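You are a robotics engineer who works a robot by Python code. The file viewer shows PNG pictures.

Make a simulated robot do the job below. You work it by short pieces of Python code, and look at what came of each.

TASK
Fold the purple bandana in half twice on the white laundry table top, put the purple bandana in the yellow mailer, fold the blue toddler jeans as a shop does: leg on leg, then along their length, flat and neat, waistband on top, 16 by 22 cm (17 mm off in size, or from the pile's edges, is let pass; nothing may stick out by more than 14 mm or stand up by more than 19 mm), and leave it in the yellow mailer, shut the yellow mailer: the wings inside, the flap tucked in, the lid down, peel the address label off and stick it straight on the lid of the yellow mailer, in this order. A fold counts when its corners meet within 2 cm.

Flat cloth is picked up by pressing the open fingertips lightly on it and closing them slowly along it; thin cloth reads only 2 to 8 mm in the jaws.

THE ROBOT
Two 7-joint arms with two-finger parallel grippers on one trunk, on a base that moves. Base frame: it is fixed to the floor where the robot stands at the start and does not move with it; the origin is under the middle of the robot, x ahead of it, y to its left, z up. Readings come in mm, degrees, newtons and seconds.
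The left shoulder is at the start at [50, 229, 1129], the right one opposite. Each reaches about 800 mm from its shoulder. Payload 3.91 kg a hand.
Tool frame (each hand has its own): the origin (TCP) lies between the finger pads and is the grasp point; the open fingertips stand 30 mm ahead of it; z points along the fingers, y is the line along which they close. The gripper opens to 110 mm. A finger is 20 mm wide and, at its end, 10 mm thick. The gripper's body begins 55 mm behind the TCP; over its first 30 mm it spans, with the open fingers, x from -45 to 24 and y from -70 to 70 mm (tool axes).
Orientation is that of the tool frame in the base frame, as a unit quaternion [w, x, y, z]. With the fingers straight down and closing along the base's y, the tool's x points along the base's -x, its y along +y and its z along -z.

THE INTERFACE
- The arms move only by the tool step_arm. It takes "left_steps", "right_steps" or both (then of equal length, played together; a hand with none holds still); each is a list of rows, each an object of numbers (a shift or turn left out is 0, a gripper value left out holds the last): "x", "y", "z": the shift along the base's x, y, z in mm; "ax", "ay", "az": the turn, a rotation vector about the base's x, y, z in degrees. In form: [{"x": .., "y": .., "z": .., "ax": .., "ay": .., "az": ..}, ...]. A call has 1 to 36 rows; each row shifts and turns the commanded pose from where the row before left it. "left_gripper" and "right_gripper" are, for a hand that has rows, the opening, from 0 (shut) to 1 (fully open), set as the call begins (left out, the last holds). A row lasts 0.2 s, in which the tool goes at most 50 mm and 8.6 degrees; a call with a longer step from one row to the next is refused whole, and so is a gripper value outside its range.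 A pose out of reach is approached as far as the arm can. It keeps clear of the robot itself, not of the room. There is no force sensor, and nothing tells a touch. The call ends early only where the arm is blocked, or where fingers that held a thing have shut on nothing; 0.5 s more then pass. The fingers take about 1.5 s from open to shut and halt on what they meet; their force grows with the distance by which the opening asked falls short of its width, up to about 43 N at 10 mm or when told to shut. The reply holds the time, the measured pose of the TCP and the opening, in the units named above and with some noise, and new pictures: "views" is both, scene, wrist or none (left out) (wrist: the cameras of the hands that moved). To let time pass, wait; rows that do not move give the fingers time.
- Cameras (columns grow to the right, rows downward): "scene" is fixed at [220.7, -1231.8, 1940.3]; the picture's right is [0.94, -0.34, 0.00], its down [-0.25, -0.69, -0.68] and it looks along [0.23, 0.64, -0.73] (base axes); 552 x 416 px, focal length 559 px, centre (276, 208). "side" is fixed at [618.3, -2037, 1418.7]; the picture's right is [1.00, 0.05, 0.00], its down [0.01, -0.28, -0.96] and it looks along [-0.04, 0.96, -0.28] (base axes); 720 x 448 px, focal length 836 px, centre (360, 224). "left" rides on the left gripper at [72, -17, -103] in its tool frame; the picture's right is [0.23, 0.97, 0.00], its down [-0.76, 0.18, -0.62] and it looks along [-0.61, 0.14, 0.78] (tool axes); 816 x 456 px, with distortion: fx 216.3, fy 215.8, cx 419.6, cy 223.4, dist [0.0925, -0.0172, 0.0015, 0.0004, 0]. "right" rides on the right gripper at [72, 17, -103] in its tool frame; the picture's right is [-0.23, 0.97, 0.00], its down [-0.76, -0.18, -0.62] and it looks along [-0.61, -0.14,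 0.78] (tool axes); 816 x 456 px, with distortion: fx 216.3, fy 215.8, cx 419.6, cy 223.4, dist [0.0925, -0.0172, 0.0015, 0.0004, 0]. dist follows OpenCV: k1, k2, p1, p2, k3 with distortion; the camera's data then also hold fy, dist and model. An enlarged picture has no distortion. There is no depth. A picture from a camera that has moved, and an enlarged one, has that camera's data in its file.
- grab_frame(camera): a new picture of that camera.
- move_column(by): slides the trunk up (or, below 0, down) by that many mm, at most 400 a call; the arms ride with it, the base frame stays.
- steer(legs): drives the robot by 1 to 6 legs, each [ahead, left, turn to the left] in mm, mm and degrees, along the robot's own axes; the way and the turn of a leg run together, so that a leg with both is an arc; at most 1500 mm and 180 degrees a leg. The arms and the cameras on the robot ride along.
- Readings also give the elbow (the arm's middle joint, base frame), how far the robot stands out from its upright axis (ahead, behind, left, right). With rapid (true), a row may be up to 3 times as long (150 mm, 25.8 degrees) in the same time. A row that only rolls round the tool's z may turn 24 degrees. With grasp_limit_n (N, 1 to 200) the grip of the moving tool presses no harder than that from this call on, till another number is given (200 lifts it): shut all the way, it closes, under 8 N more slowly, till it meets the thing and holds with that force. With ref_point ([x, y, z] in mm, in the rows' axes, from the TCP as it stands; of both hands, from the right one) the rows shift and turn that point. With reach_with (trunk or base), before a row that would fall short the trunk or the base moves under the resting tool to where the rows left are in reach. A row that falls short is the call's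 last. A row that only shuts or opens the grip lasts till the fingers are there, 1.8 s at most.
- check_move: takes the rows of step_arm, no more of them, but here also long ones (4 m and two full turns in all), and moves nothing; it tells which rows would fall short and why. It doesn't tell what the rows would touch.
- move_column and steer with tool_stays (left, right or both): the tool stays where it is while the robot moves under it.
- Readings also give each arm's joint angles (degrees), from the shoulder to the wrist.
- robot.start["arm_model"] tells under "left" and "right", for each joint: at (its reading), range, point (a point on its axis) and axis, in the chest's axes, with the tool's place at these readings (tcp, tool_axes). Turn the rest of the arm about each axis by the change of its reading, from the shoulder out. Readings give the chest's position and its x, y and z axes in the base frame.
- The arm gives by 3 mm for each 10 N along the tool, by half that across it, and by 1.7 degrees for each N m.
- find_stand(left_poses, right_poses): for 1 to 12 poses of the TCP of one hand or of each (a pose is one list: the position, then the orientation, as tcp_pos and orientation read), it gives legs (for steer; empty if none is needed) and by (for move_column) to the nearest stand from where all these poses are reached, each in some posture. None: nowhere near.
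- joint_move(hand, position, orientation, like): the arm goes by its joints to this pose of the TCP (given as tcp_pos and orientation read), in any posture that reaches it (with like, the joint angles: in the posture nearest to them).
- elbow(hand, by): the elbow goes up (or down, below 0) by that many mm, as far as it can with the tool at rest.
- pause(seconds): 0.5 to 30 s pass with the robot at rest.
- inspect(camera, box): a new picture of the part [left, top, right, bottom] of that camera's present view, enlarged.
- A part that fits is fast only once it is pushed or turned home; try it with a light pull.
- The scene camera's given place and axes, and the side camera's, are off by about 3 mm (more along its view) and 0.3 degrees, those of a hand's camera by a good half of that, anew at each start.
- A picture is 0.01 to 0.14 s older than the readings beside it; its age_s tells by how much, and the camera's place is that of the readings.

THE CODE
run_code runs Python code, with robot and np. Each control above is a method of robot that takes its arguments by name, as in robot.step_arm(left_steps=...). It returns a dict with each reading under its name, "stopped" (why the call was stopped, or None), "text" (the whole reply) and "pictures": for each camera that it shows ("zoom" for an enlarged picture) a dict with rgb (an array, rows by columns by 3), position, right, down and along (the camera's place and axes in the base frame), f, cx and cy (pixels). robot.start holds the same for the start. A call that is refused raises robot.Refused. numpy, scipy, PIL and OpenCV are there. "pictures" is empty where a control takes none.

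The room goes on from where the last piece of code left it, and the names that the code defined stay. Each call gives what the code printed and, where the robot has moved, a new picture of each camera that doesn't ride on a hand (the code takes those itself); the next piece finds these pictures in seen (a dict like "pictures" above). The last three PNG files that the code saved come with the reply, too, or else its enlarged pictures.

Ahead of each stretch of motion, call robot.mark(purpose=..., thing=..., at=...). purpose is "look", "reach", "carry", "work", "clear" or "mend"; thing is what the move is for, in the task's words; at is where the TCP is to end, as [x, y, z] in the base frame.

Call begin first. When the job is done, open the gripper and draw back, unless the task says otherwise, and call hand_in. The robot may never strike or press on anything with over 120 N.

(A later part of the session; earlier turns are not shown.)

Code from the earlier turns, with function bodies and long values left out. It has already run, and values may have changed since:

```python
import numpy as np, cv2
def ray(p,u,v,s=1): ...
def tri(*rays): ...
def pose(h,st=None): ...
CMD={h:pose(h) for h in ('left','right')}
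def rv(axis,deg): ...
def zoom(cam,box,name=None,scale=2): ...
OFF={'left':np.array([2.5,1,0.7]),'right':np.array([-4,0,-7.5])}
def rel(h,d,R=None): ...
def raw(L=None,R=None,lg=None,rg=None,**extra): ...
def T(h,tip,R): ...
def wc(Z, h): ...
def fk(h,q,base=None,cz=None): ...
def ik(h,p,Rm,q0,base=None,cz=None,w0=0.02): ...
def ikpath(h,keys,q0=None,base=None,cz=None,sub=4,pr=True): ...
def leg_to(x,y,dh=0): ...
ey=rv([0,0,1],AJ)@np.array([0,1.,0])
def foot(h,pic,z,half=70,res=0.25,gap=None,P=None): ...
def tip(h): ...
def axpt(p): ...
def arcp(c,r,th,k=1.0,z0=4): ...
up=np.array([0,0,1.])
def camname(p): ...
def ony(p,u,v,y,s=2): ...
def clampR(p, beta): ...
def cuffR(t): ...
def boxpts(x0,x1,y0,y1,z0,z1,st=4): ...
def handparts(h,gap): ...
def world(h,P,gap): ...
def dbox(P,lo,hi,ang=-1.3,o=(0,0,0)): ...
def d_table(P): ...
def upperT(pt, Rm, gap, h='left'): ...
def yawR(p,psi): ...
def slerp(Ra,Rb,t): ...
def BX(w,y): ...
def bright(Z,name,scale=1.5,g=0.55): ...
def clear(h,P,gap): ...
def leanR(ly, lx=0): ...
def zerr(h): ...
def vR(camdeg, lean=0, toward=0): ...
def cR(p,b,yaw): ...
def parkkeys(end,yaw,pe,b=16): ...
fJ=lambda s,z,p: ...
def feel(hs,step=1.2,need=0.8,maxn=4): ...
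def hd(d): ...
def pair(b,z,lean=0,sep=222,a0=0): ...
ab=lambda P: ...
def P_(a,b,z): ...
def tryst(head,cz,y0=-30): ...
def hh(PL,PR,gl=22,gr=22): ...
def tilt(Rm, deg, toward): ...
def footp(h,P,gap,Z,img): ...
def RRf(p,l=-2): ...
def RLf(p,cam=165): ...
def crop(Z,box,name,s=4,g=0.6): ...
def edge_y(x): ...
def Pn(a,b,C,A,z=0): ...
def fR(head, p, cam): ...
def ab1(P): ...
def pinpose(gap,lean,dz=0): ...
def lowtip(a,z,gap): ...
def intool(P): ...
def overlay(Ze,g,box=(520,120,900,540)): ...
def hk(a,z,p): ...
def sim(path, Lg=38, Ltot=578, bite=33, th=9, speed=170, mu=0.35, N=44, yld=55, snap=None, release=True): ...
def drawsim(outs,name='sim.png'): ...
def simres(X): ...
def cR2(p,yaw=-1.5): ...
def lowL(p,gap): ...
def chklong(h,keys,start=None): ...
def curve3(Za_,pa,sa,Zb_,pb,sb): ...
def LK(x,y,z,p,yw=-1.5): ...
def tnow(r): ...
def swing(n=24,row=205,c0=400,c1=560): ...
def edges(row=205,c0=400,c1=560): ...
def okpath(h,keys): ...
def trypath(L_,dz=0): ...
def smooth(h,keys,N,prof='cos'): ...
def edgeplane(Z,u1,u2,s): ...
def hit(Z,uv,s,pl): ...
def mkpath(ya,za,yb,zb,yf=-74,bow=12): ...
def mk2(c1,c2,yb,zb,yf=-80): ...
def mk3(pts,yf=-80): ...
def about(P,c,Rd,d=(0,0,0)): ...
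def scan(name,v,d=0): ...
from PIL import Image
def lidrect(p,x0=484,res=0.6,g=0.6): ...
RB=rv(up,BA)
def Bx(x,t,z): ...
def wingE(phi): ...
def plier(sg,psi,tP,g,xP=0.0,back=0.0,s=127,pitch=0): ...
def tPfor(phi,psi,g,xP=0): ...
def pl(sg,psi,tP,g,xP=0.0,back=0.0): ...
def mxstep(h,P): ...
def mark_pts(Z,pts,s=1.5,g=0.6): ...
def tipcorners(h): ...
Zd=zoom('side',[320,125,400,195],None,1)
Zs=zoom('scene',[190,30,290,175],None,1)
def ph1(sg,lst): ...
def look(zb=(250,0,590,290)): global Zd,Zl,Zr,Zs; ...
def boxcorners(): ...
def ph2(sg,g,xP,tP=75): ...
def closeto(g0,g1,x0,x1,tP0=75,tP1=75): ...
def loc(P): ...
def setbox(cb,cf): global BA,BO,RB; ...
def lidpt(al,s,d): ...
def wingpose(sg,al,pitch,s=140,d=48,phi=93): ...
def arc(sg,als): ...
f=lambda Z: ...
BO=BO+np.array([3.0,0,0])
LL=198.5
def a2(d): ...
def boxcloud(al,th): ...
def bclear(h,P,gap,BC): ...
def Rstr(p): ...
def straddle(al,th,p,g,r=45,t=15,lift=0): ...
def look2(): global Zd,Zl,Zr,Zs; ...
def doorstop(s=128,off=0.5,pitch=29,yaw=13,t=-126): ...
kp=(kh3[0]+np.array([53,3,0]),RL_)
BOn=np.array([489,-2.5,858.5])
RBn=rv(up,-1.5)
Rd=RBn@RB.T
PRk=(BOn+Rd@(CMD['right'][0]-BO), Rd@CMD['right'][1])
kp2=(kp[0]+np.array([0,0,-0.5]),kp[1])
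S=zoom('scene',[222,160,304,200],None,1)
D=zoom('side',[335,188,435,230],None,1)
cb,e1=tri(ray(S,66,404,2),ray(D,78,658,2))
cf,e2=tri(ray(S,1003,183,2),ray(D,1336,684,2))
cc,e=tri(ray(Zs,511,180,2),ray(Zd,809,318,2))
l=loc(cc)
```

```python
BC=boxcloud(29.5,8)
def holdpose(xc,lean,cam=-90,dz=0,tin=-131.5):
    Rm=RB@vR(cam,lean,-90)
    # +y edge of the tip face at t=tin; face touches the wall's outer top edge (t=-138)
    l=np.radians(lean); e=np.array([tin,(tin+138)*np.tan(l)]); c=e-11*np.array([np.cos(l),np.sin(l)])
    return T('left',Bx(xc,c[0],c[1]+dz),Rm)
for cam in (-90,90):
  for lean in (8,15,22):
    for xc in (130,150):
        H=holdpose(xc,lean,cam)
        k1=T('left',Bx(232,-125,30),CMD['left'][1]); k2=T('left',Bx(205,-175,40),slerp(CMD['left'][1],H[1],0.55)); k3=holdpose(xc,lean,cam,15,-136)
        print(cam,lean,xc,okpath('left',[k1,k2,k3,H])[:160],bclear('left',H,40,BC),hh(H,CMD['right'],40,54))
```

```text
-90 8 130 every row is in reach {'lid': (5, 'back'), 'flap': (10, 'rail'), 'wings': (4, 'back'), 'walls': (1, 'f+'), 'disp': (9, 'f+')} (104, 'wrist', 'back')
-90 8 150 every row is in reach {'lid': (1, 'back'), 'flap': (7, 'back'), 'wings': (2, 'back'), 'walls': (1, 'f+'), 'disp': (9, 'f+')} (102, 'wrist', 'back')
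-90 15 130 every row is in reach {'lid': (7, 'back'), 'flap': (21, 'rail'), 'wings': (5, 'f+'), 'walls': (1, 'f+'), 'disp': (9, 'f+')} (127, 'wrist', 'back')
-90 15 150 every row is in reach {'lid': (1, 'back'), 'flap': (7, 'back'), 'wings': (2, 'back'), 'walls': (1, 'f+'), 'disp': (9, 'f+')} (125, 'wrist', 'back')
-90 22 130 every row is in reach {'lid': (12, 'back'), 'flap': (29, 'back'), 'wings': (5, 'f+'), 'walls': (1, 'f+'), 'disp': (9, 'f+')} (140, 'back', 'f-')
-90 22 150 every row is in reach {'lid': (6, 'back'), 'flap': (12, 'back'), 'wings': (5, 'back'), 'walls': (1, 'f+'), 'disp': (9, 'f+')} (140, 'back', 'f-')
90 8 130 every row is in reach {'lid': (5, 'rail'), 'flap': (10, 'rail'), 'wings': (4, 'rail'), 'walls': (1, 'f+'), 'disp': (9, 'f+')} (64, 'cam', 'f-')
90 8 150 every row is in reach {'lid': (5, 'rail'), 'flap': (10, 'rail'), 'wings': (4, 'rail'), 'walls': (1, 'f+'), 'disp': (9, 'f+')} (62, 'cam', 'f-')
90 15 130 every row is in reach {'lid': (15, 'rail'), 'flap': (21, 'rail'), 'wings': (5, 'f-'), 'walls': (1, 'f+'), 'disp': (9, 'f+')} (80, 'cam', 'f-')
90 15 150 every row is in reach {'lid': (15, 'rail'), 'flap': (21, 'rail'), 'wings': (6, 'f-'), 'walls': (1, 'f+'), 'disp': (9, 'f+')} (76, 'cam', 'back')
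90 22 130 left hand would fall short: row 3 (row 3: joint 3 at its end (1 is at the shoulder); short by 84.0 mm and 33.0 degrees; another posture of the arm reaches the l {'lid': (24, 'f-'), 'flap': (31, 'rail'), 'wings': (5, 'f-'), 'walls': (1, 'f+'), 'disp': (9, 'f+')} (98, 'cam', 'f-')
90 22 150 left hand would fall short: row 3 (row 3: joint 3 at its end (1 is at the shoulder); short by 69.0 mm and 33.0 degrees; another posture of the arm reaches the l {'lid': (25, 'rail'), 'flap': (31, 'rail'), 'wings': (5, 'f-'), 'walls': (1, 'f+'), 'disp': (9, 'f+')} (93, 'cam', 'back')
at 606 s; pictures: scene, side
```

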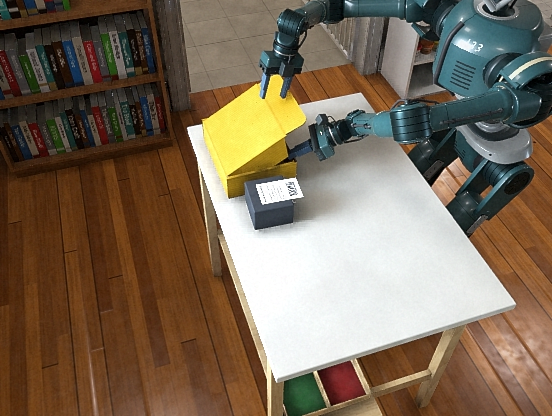

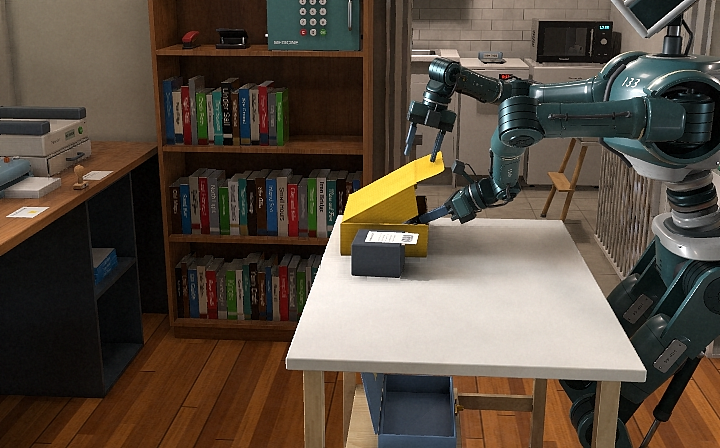

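```python
for cam,lean in ((-90,20),(90,15)):
    H=holdpose(128,lean,cam)
    k1=T('left',Bx(232,-128,30),CMD['left'][1]); k2=T('left',Bx(205,-175,40),slerp(CMD['left'][1],H[1],0.55)); k3=holdpose(128,lean,cam,15,-136)
    print('cam',cam); q,w=ikpath('left',[k1,k2,k3,H])
    for p in (45,25,12):
        Rm=fR(175.5,p,1 if cam==-90 else -1)
        q,w=ikpath('left',[T('left',np.array([640,-236,853.]),Rm)],q0=q)
print([ (j['range']) for j in robot.start['arm_model']['left']['joints']] if 'joints' in robot.start['arm_model']['left'] else robot.start['arm_model']['left'])
```

```text
cam -90
left [ 738. -143.  902.] q [  99.    2. -131.  109. -161.   73.  129.] err 0.0 0.0 elb [ 850. -404. 1195.]
left [ 698. -185.  925.] q [  87.   18.  -98.   94. -119.   75.  131.] err 0.0 0.0 elb [ 854. -483. 1141.]
left [ 609. -164.  898.] q [ 79.   3. -82.  40. -86.  74. 126.] err 0.0 0.0 elb [ 853. -402. 1103.]
left [ 609. -160.  885.] q [ 79.   1. -86.  37. -83.  71. 125.] err 0.0 0.0 elb [ 854. -394. 1101.]
left [ 665. -236.  874.] q [  58.   26.  -79.   99. -161.   75.  163.] err 0.0 0.0 elb [ 906. -527. 1014.]
left [ 671. -237.  865.] q [  67.   29.  -90.  100. -161.   68.  169.] err 14.6 16.9 elb [ 894. -540. 1049.]
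left [ 673. -237.  859.] q [  69.   29.  -94.  100. -161.   65.  169.] err 25.0 28.9 elb [ 891. -543. 1060.]
cam 90
left [ 738. -143.  902.] q [  99.    2. -131.  109. -161.   73.  129.] err 0.0 0.0 elb [ 850. -404. 1195.]
left [ 698. -195.  922.] q [  93.   30. -109.  102. -116.   42.   29.] err 0.0 0.0 elb [ 874. -545. 1167.]
left [ 609. -162.  899.] q [ 82.  -1. -90.  36. -82.  74. -53.] err 0.0 0.0 elb [ 852. -384. 1119.]
left [ 609. -157.  886.] q [ 81.  -2. -89.  33. -84.  74. -55.] err 0.0 0.0 elb [ 855. -375. 1110.]
left [ 665. -236.  874.] q [  82.   25. -108.   99. -150.   66.    5.] err 0.0 0.0 elb [ 867. -520. 1114.]
left [ 671. -237.  865.] q [  99.    4. -144.  101. -161.   70.   50.] err 3.0 3.0 elb [ 849. -418. 1195.]
left [ 673. -237.  859.] q [  94.   -1. -144.   96. -161.   82.   52.] err 11.0 10.4 elb [ 849. -391. 1168.]
{'at': [114.2, 5.25, -103.14, 88.38, -64.97, 81.06, -101.48], 'range': [[-66.0, 170.0], [-23.0, 147.0], [-147.0, 147.0], [2.0, 144.0], [-164.0, 164.0], [-115.0, 115.0], [-172.0, 172.0]], 'point': [[50.0, 164.6, 0.0], [50.0, 229.0, 0.0], [134.5, 237.5, 38.0], [335.1, 238.0, 123.1], [372.4, 147.6, 116.1], [413.2, -49.6, 83.6], [412.9, -49.5, 28.6]], 'axis': [[0.0, -1.0, 0.0], [-0.4099, 0.0, 0.9122], [-0.9083, -0.0916, -0.4081], [0.3801, 0.2264, -0.8968], [-0.2002, 0.9667, 0.1592], [0.979, 0.2036, -0.0054], [0.006, -0.0027, 1.0]], 'slides': [False, False, False, False, False, False, False], 'tcp': [412.0, -49.1, -106.4], 'tool_axes': [[-1.0, -0.0047, 0.006], [-0.0047, 1.0, 0.0027], [-0.006, 0.0027, -1.0]]}
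at 606 s; pictures: none, as the robot has not moved
```

```python
H=holdpose(130,15,90); R0=CMD['left'][1]
k0=T('left',Bx(200,-110,16),R0)
k1=T('left',Bx(226,-140,28),slerp(R0,H[1],0.06))
k2=T('left',Bx(205,-185,32),slerp(R0,H[1],0.5))
k2b=T('left',Bx(155,-168,24),slerp(R0,H[1],0.93))
k3=holdpose(130,15,90,9,-133)
PL=smooth('left',[k0,k1,k2,k2b,k3],28,'trap'); print(mxstep('left',PL))
for i,P in enumerate(PL):
    if i%2==0 or i==27: print(i,loc(P[0]+30*P[1][:,2]+OFF['left']).round(),bclear('left',P,0 if i<6 else 40,BC),hh(P,CMD['right'],40,54))
print(okpath('left',PL)[:200])
```

```text
(np.float64(19.9), np.float64(4.4))
0 [ 192. -104.   -0.] {'lid': (82, 'f-'), 'flap': (18, 'cam'), 'wings': (20, 'f-'), 'walls': (2, 'f+'), 'disp': (48, 'f-')} (103, 'rail', 'f+')
2 [ 197. -108.   12.] {'lid': (74, 'f-'), 'flap': (28, 'cam'), 'wings': (15, 'f-'), 'walls': (3, 'f+'), 'disp': (48, 'f-')} (102, 'rail', 'f+')
4 [ 218. -127.   25.] {'lid': (75, 'f-'), 'flap': (55, 'cam'), 'wings': (32, 'f-'), 'walls': (22, 'f-'), 'disp': (51, 'f-')} (123, 'cam', 'back')
6 [ 226. -147.   29.] {'lid': (81, 'f-'), 'flap': (62, 'rail'), 'wings': (51, 'f+'), 'walls': (39, 'f+'), 'disp': (49, 'f-')} (138, 'cam', 'back')
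8 [ 224. -162.   32.] {'lid': (83, 'f-'), 'flap': (64, 'rail'), 'wings': (53, 'f+'), 'walls': (41, 'f+'), 'disp': (46, 'f-')} (143, 'cam', 'back')
10 [ 218. -174.   33.] {'lid': (85, 'f+'), 'flap': (65, 'rail'), 'wings': (55, 'f+'), 'walls': (44, 'f+'), 'disp': (42, 'f-')} (145, 'cam', 'back')
12 [ 211. -183.   33.] {'lid': (86, 'f+'), 'flap': (66, 'rail'), 'wings': (56, 'f+'), 'walls': (46, 'f+'), 'disp': (37, 'f-')} (144, 'cam', 'back')
14 [ 204. -185.   32.] {'lid': (84, 'f-'), 'flap': (64, 'rail'), 'wings': (54, 'f+'), 'walls': (44, 'f+'), 'disp': (34, 'f-')} (138, 'cam', 'back')
16 [ 195. -184.   30.] {'lid': (79, 'f-'), 'flap': (60, 'rail'), 'wings': (50, 'f+'), 'walls': (41, 'f+'), 'disp': (31, 'f-')} (128, 'cam', 'back')
18 [ 185. -180.   28.] {'lid': (70, 'f-'), 'flap': (55, 'rail'), 'wings': (43, 'f+'), 'walls': (38, 'f+'), 'disp': (29, 'f-')} (117, 'cam', 'back')
20 [ 172. -175.   26.] {'lid': (59, 'f-'), 'flap': (51, 'rail'), 'wings': (36, 'f+'), 'walls': (35, 'f+'), 'disp': (28, 'f+')} (106, 'cam', 'back')
22 [ 157. -169.   24.] {'lid': (46, 'f-'), 'flap': (45, 'rail'), 'wings': (30, 'f+'), 'walls': (32, 'f+'), 'disp': (24, 'f+')} (96, 'cam', 'back')
24 [ 139. -153.   14.] {'lid': (27, 'rail'), 'flap': (30, 'rail'), 'wings': (16, 'f+'), 'walls': (18, 'f+'), 'disp': (15, 'f+')} (89, 'cam', 'back')
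26 [ 130. -144.    8.] {'lid': (17, 'rail'), 'flap': (21, 'rail'), 'wings': (8, 'f+'), 'walls': (9, 'f+'), 'disp': (11, 'f+')} (83, 'cam', 'f-')
27 [ 130. -144.    7.] {'lid': (16, 'rail'), 'flap': (21, 'rail'), 'wings': (7, 'f+'), 'walls': (9, 'f+'), 'disp': (11, 'f+')} (82, 'cam', 'f-')
every row is in reach
at 606 s; pictures: scene, side
```

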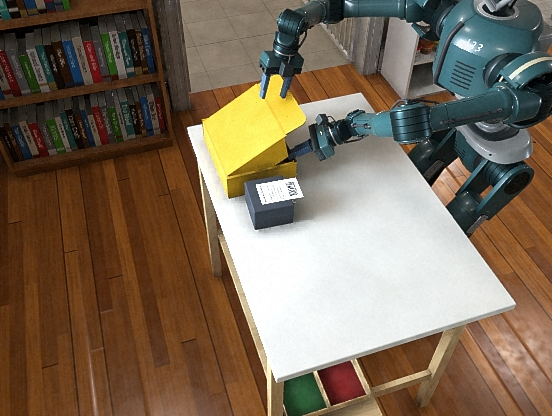

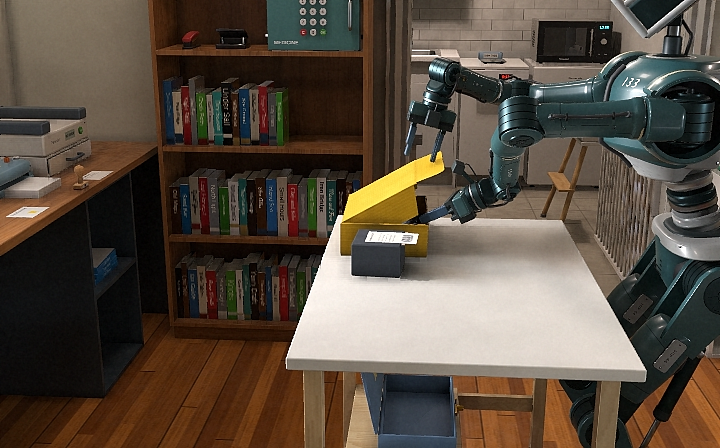

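```python
robot.mark(purpose='reach',thing='yellow mailer',at=[float(v) for v in H[0]])
raw(L=PL)
look2()
```

```text
left [ 611.4 -158.8  894.5] err [0.6 0.1 0.2] [ 0.2  0.1 -0.1] gap 0.0 elb [854.0, -374.9, 1140.1] q [87.6, -2.4, -109.5, 34.8, -62.5, 68.0, -56.0]
right [ 671.4    6.4 1021.9] err [ 0.4 -1.2 -0.5] [-0.2  0.   0.1] gap 54.4 elb [926.1, 211.8, 1113.9] q [78.2, 35.0, -64.4, 89.4, -110.5, 97.0, 132.0]
t 611.6 base [1217.4, -193.2, 177.6] chest [1219.8, -192.9, 1160.0] out [670.0, 300.0, 300.0, 460.0] stopped None
at 612 s; pictures: scene, side, c.png, a.png, b.png
```

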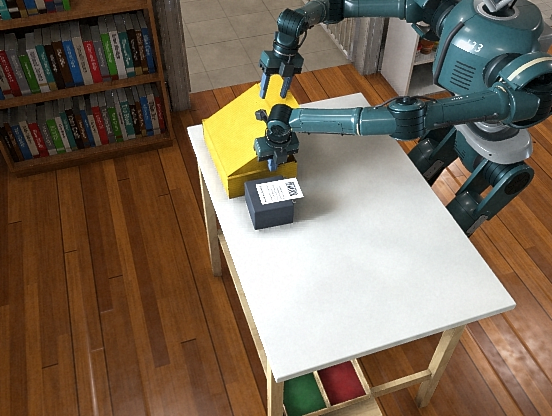

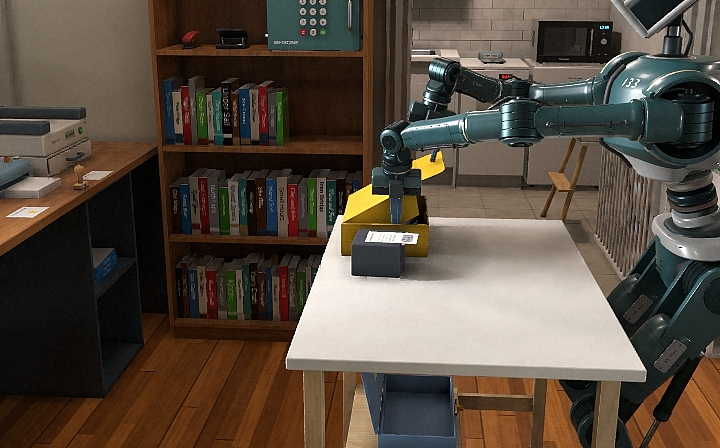

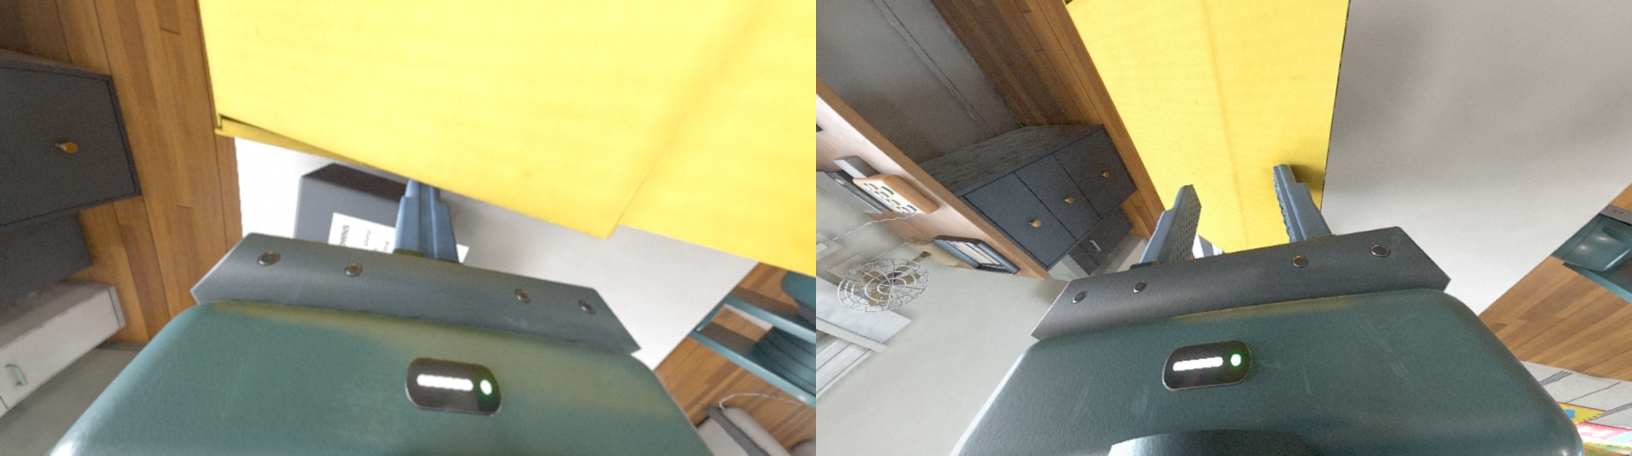

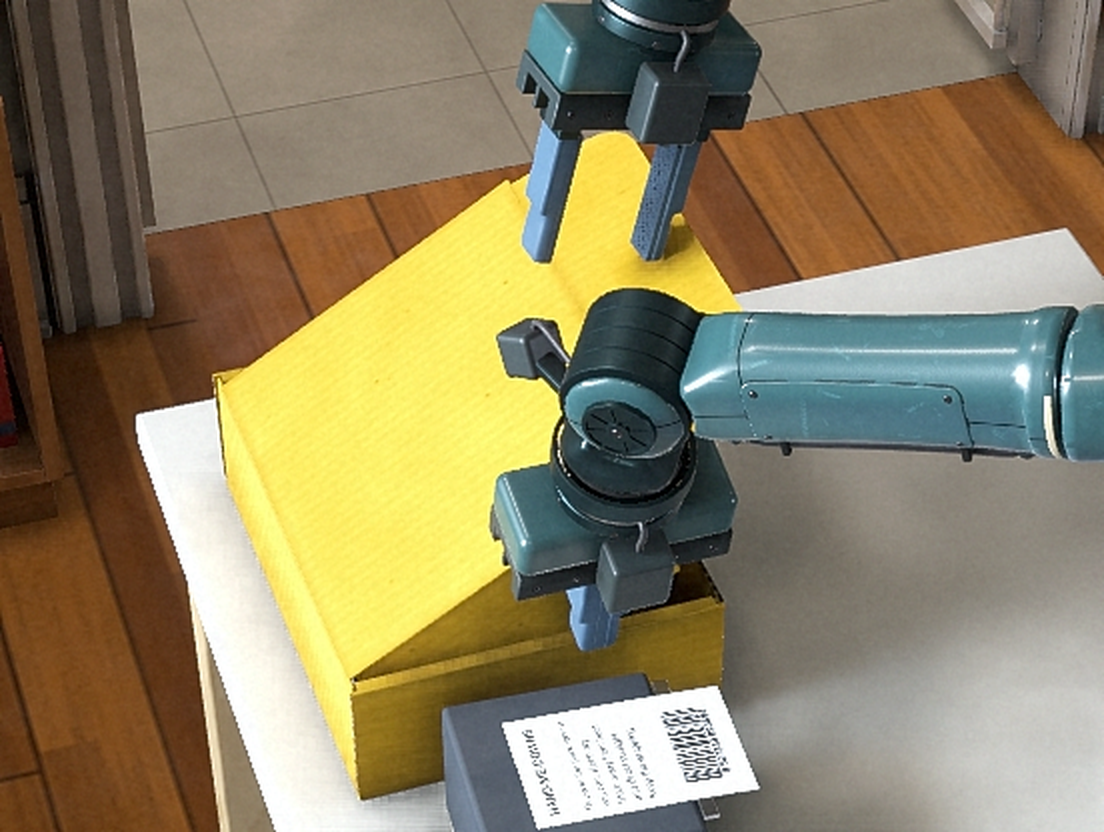

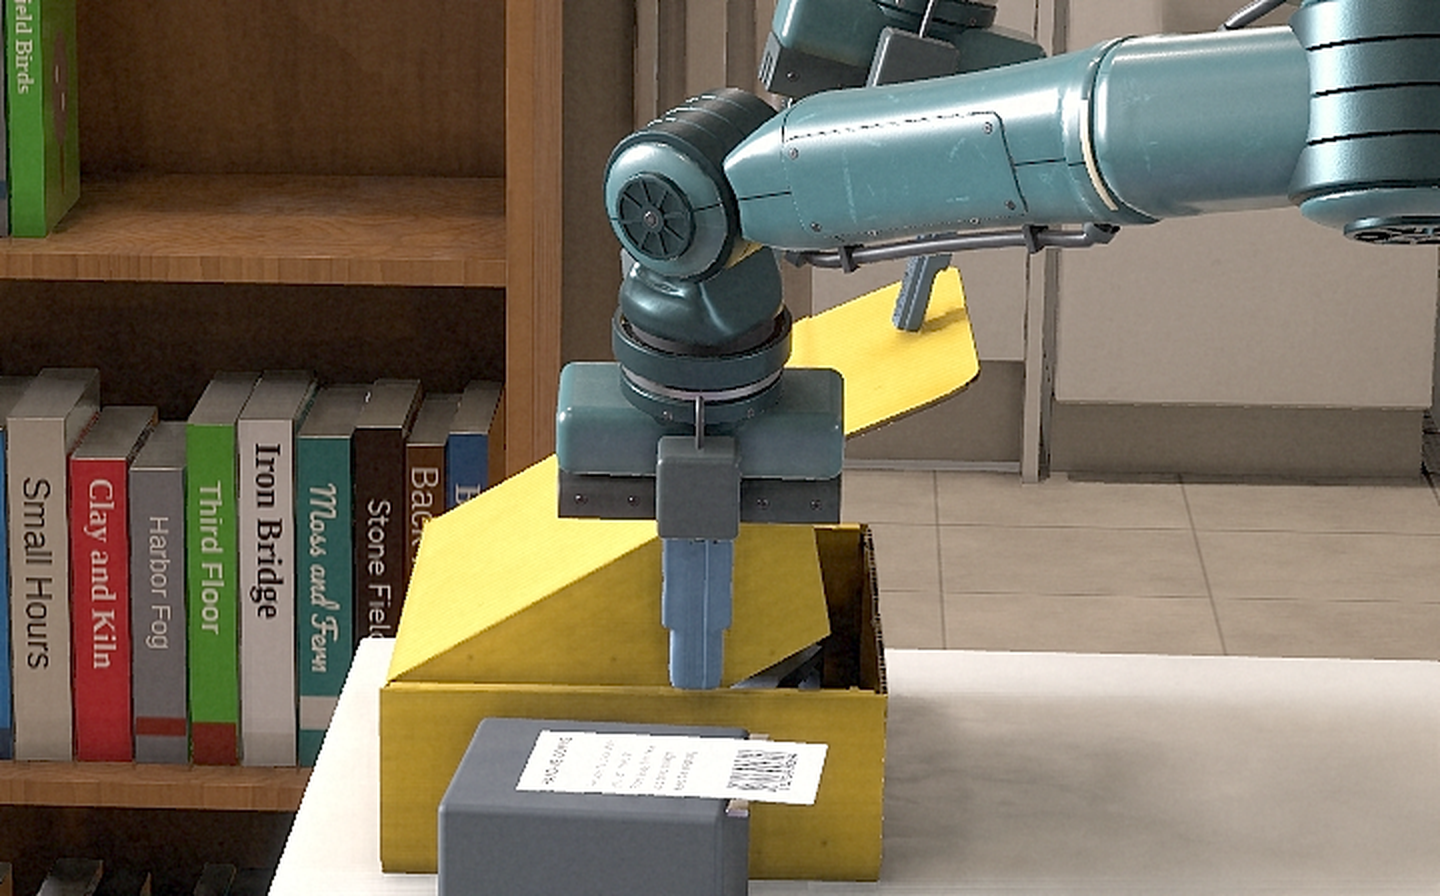

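```python
S=zoom('scene',[222,160,304,200],None,1); D=zoom('side',[335,188,435,230],None,1)
p,Rm=pose('left'); cs=[p+OFF['left']+Rm@np.array([x,y,30]) for x in(-10,10) for y in(-10,10)]
Image.fromarray(mark_pts(S,cs,2,0.7)).save('a.png'); Image.fromarray(mark_pts(D,cs,2,0.7)).save('b.png')
print(np.round([loc(c) for c in cs],1))
```

```text
[[ 120.5 -153.1    5.1]
 [ 140.5 -153.1    5.1]
 [ 120.6 -133.8   10.4]
 [ 140.6 -133.8   10.3]]
at 612 s; pictures: a.png, b.png
```

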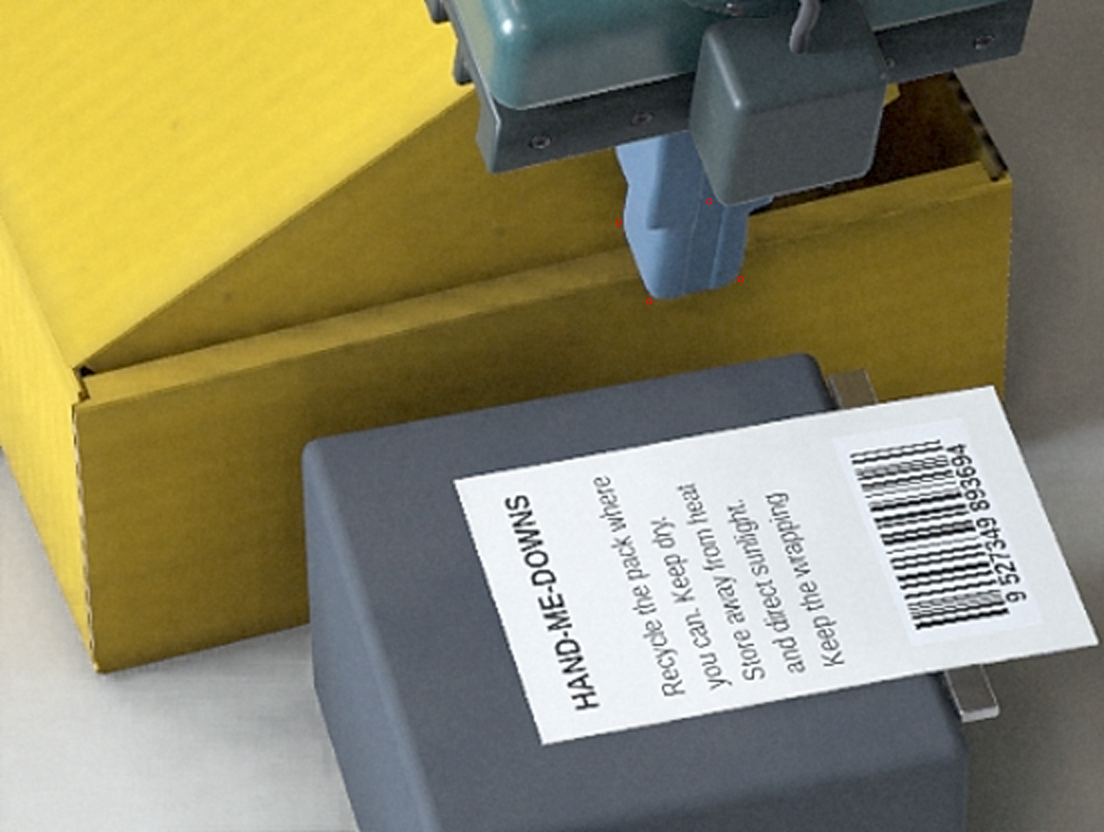

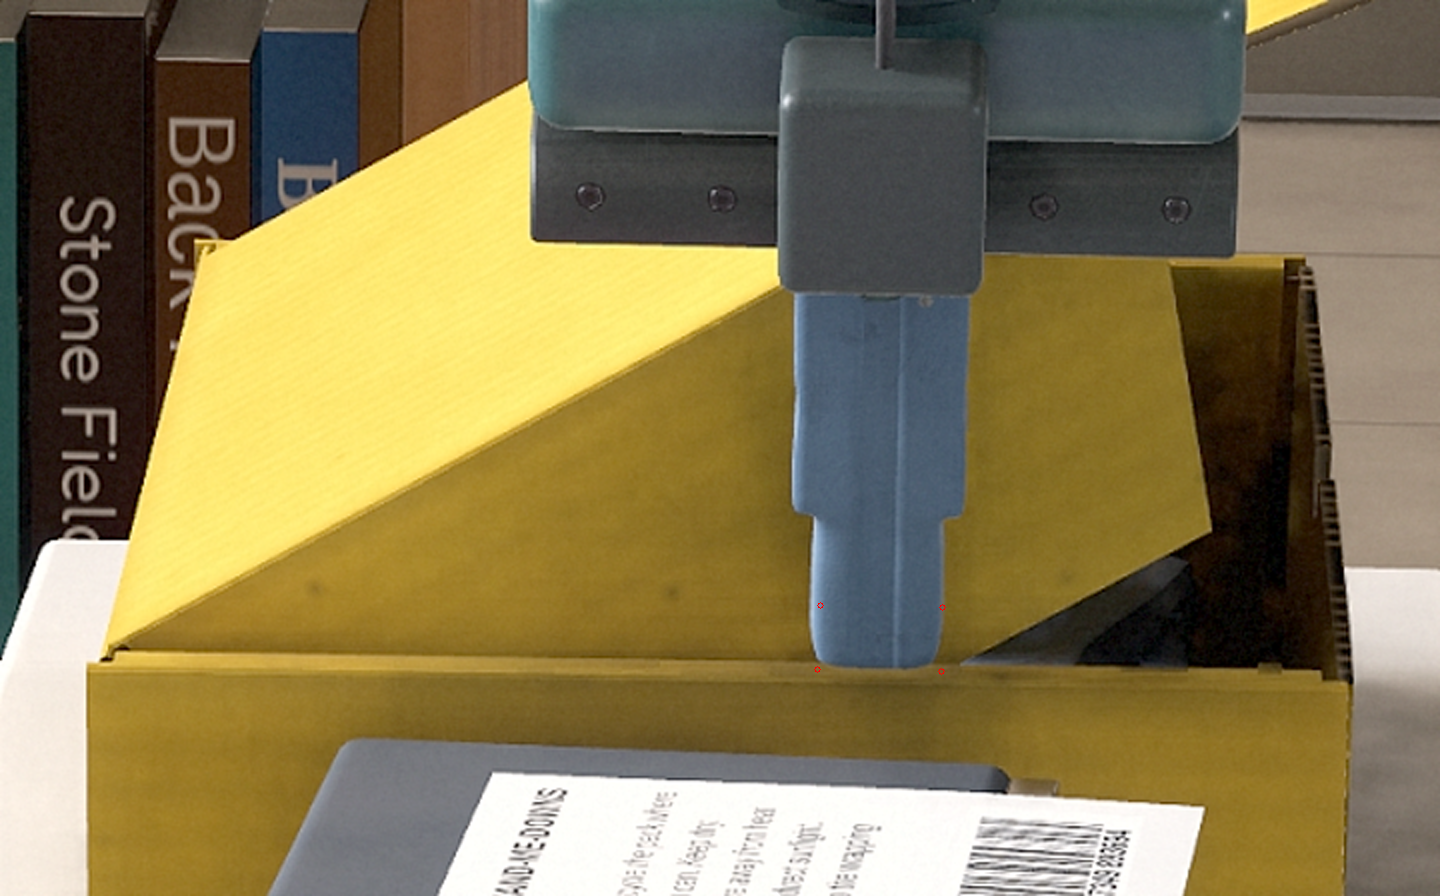

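```python
cb,e1=tri(ray(S,77,406,2),ray(D,88,664,2)); cf,e2=tri(ray(S,1011,179,2),ray(D,1344,682,2))
print(cb,e1,cf,e2); setbox(cb,cf)
H=holdpose(129,15,90,-4.0,-130.0)
robot.mark(purpose='work',thing='yellow mailer',at=[float(v) for v in H[0]])
km=holdpose(129,15,90,5,-130.3)
raw(L=smooth('left',[km,H],10),lg=40)
S=zoom('scene',[222,160,304,200],None,1); D=zoom('side',[335,188,435,230],None,1)
bright(S,'a.png',2,0.7); bright(D,'b.png',2,0.7)
```

```text
[ 478.3 -147.1  858.5] [0.3, 0.3] [ 683.8 -147.6  858.7] [0.3, 0.3]
BO [479.   -9.4 858.5] BA 0.0 len 205.5
left [ 612.  -156.1  885.6] err [0.4 0.1 3.5] [-0.1  0.2  0. ] gap 40.1 elb [855.1, -369.9, 1133.9] q [86.5, -3.5, -109.8, 33.2, -62.8, 67.5, -55.9]
right [ 671.6    6.4 1022. ] err [ 0.6 -1.2 -0.4] [-0.2  0.   0.1] gap 54.4 elb [926.1, 211.8, 1113.9] q [78.2, 35.1, -64.5, 89.5, -110.5, 96.9, 132.0]
t 614.4 base [1217.4, -193.2, 177.6] chest [1220.2, -193.0, 1160.0] out [670.0, 300.0, 300.0, 460.0] stopped None
at 614 s; pictures: scene, side, a.png, b.png
```

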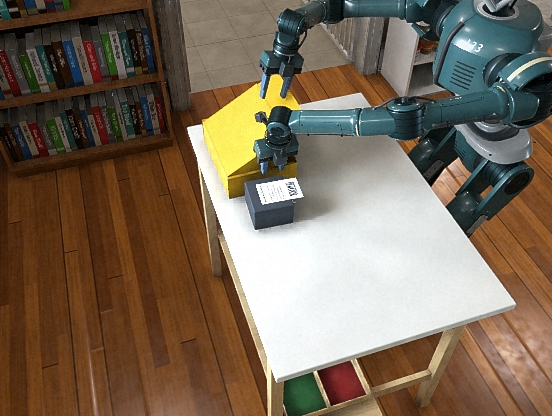

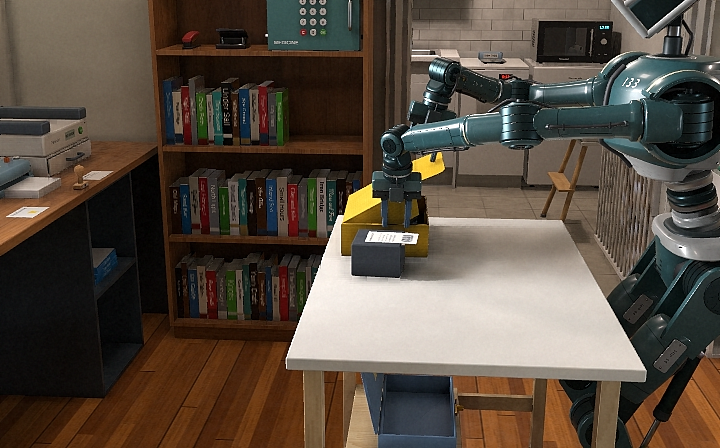

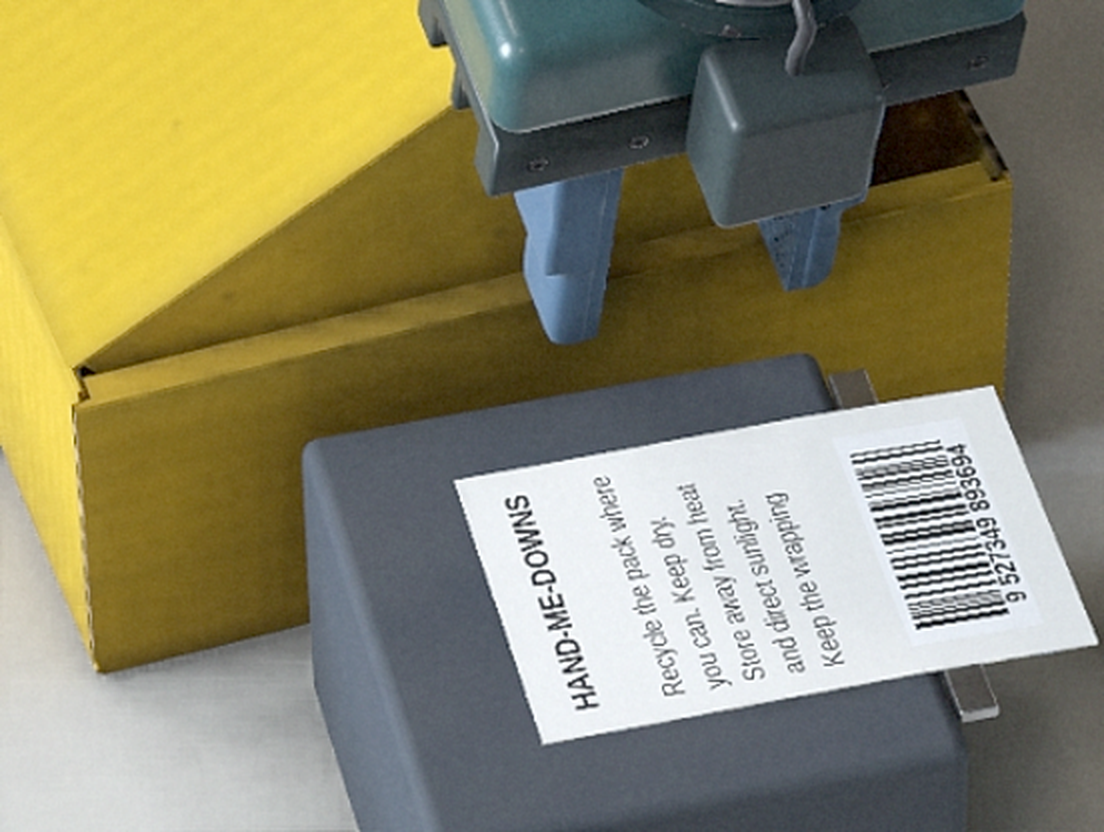

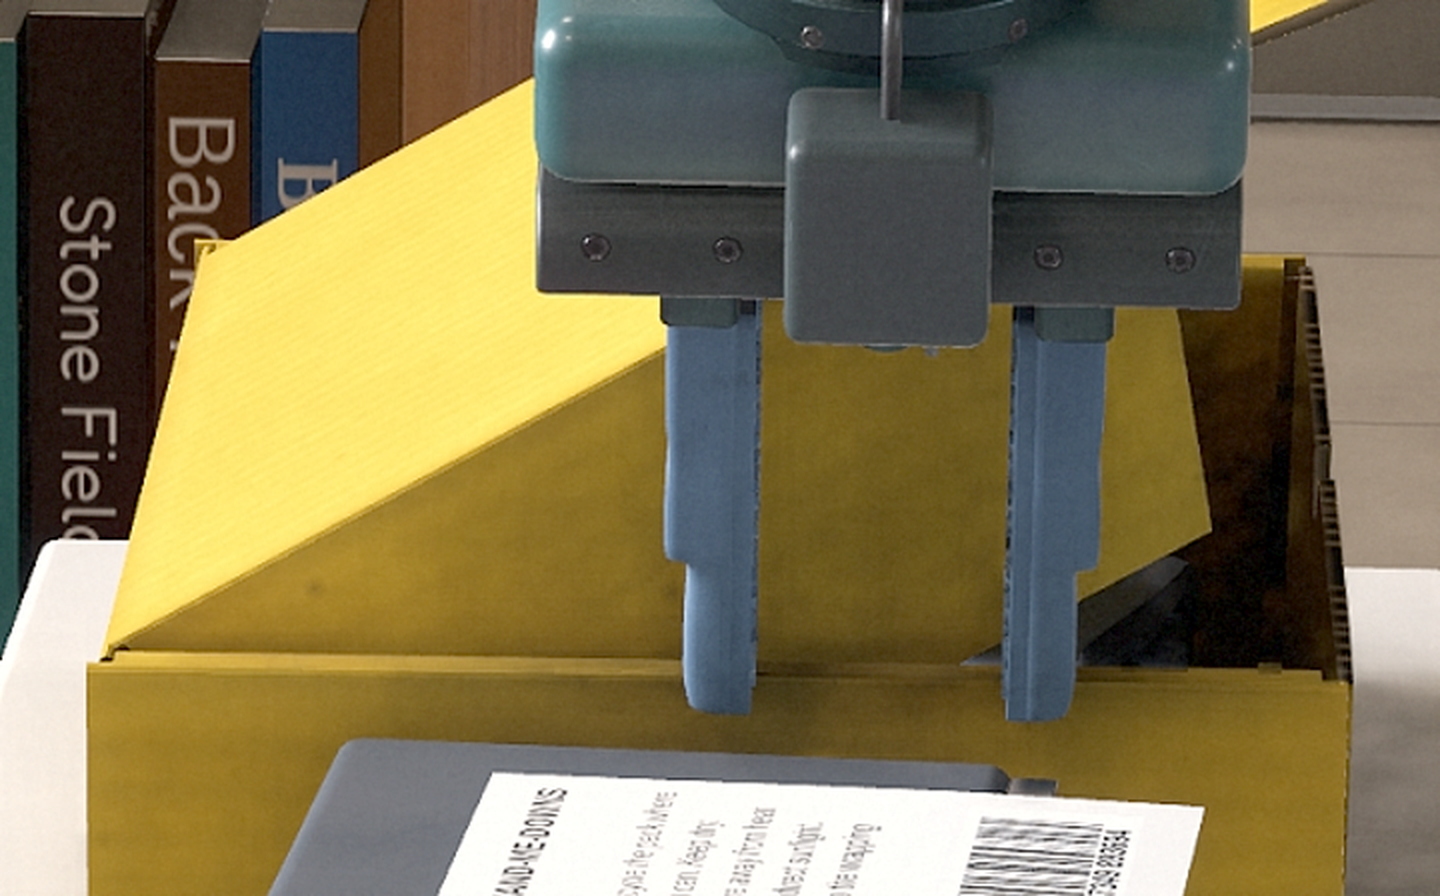

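```python
def strad(al,th,p,g,rin,t=5,lift=0):
    C=np.array([2.5,0])+LL*a2(al); f=a2(al-th); m=a2(al-th+90); c=a2(p-90); ph=p-(al-th)-90
    Q=C+(rin+10)*f+(1.5+lift)*m-10*c if ph<0 else C+rin*f+(1.5+lift)*m
    tc=Q-g/2*c
    return T('right',Bx(tc[0],t,tc[1])+np.array([-1.0,0,0]),Rstr(p))
def upgap(al,P,g):
    c=[loc(P[0]+OFF['right']+np.array([1.0,0,0])+P[1]@np.array([0,y,30])) for y in (-g/2,g/2,-g/2-10,g/2+10)]
    c=sorted(c,key=lambda v:v[0])[:2]; return min(-(v[0]-2.5)*np.sin(np.radians(al))+v[2]*np.cos(np.radians(al))-1.5 for v in c)
print((strad(29.4,7,75,54.4,37.4,13.8)[0]-CMD['right'][0]).round(1))
g=64
seq=[(27.5,8,75),(25.5,16,74),(23.5,28,72),(21.5,42,69),(20.5,56,66),(21,70,63),(22.5,85,60),(24,98,58),(24,106,57)]
for al,th,p in seq:
    P=strad(al,th,p,g,53); E=np.array([2.5,0])+LL*a2(al)+72*a2(al-th)
    print(al,th,p,loc(P[0]+30*P[1][:,2]+OFF['right']).round(),'up',round(upgap(al,P,g),1),'edge',E.round(),hh(CMD['left'],P,40,g))
print(okpath('right',[strad(al,th,p,g,53) for al,th,p in seq])[:300])
```

```text
[-0.9 -1.5 -0.8]
27.5 8 75 [196.   5. 125.] up 41.2 edge [246. 116.] (75, 'cam', 'f-')
25.5 16 74 [202.   5. 109.] up 31.6 edge [253.  97.] (77, 'cam', 'f-')
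23.5 28 72 [207.   5.  89.] up 19.3 edge [256.  74.] (80, 'cam', 'f-')
21.5 42 69 [207.   5.  67.] up 7.4 edge [255.  48.] (81, 'cam', 'rail')
20.5 56 66 [202.   5.  53.] up 0.3 edge [247.  28.] (79, 'cam', 'rail')
21 70 63 [194.   5.  47.] up -3.2 edge [235.  17.] (76, 'cam', 'rail')
22.5 85 60 [183.   5.  46.] up -3.4 edge [219.  12.] (72, 'cam', 'rail')
24 98 58 [172.   5.  47.] up -1.1 edge [204.  12.] (68, 'cam', 'rail')
24 106 57 [165.   5.  46.] up 0.8 edge [194.   9.] (66, 'cam', 'rail')
every row is in reach
at 614 s; pictures: scene, side
```

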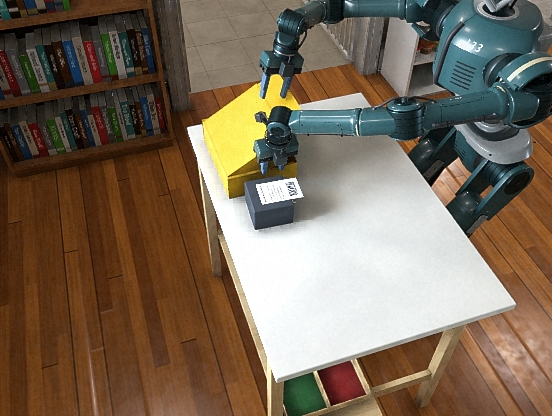

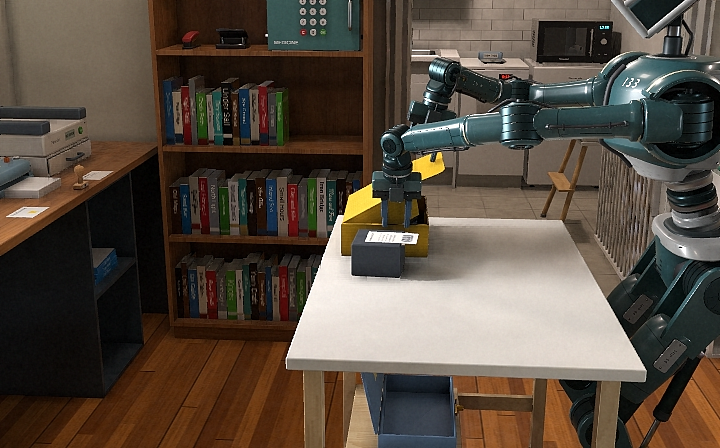

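```python
g=76
ks=[strad(al,th,p,g,53,t) for (al,th,p),t in zip(seq[:4],(12,10,8,6))]
robot.mark(purpose='work',thing='flap of the yellow mailer',at=[float(v) for v in ks[-1][0]])
PR=smooth('right',ks,12); PL=smooth('left',[rel('left',(0,0,-1.2))],12)
print(mxstep('right',PR))
raw(L=PL,R=PR,rg=g)
look2()
```

```text
(np.float64(15.3), np.float64(2.1))
left [ 612.  -156.1  885.5] err [0.4 0.1 4.6] [-0.   0.1  0.2] gap 40.1 elb [854.9, -369.1, 1134.0] q [86.4, -3.5, -109.7, 33.1, -62.8, 67.5, -56.0]
right [693.4  -2.8 963.7] err [ 1.2 -1.2  0.3] [ 0.1 -0.1  0.3] gap 76.5 elb [945.8, 226.9, 1081.0] q [70.2, 38.6, -67.3, 100.5, -120.6, 90.0, 144.2]
t 617.1 base [1217.4, -193.2, 177.6] chest [1220.6, -193.2, 1159.7] out [670.0, 300.0, 300.0, 480.0] stopped None
at 617 s; pictures: scene, side, c.png, a.png, b.png
```

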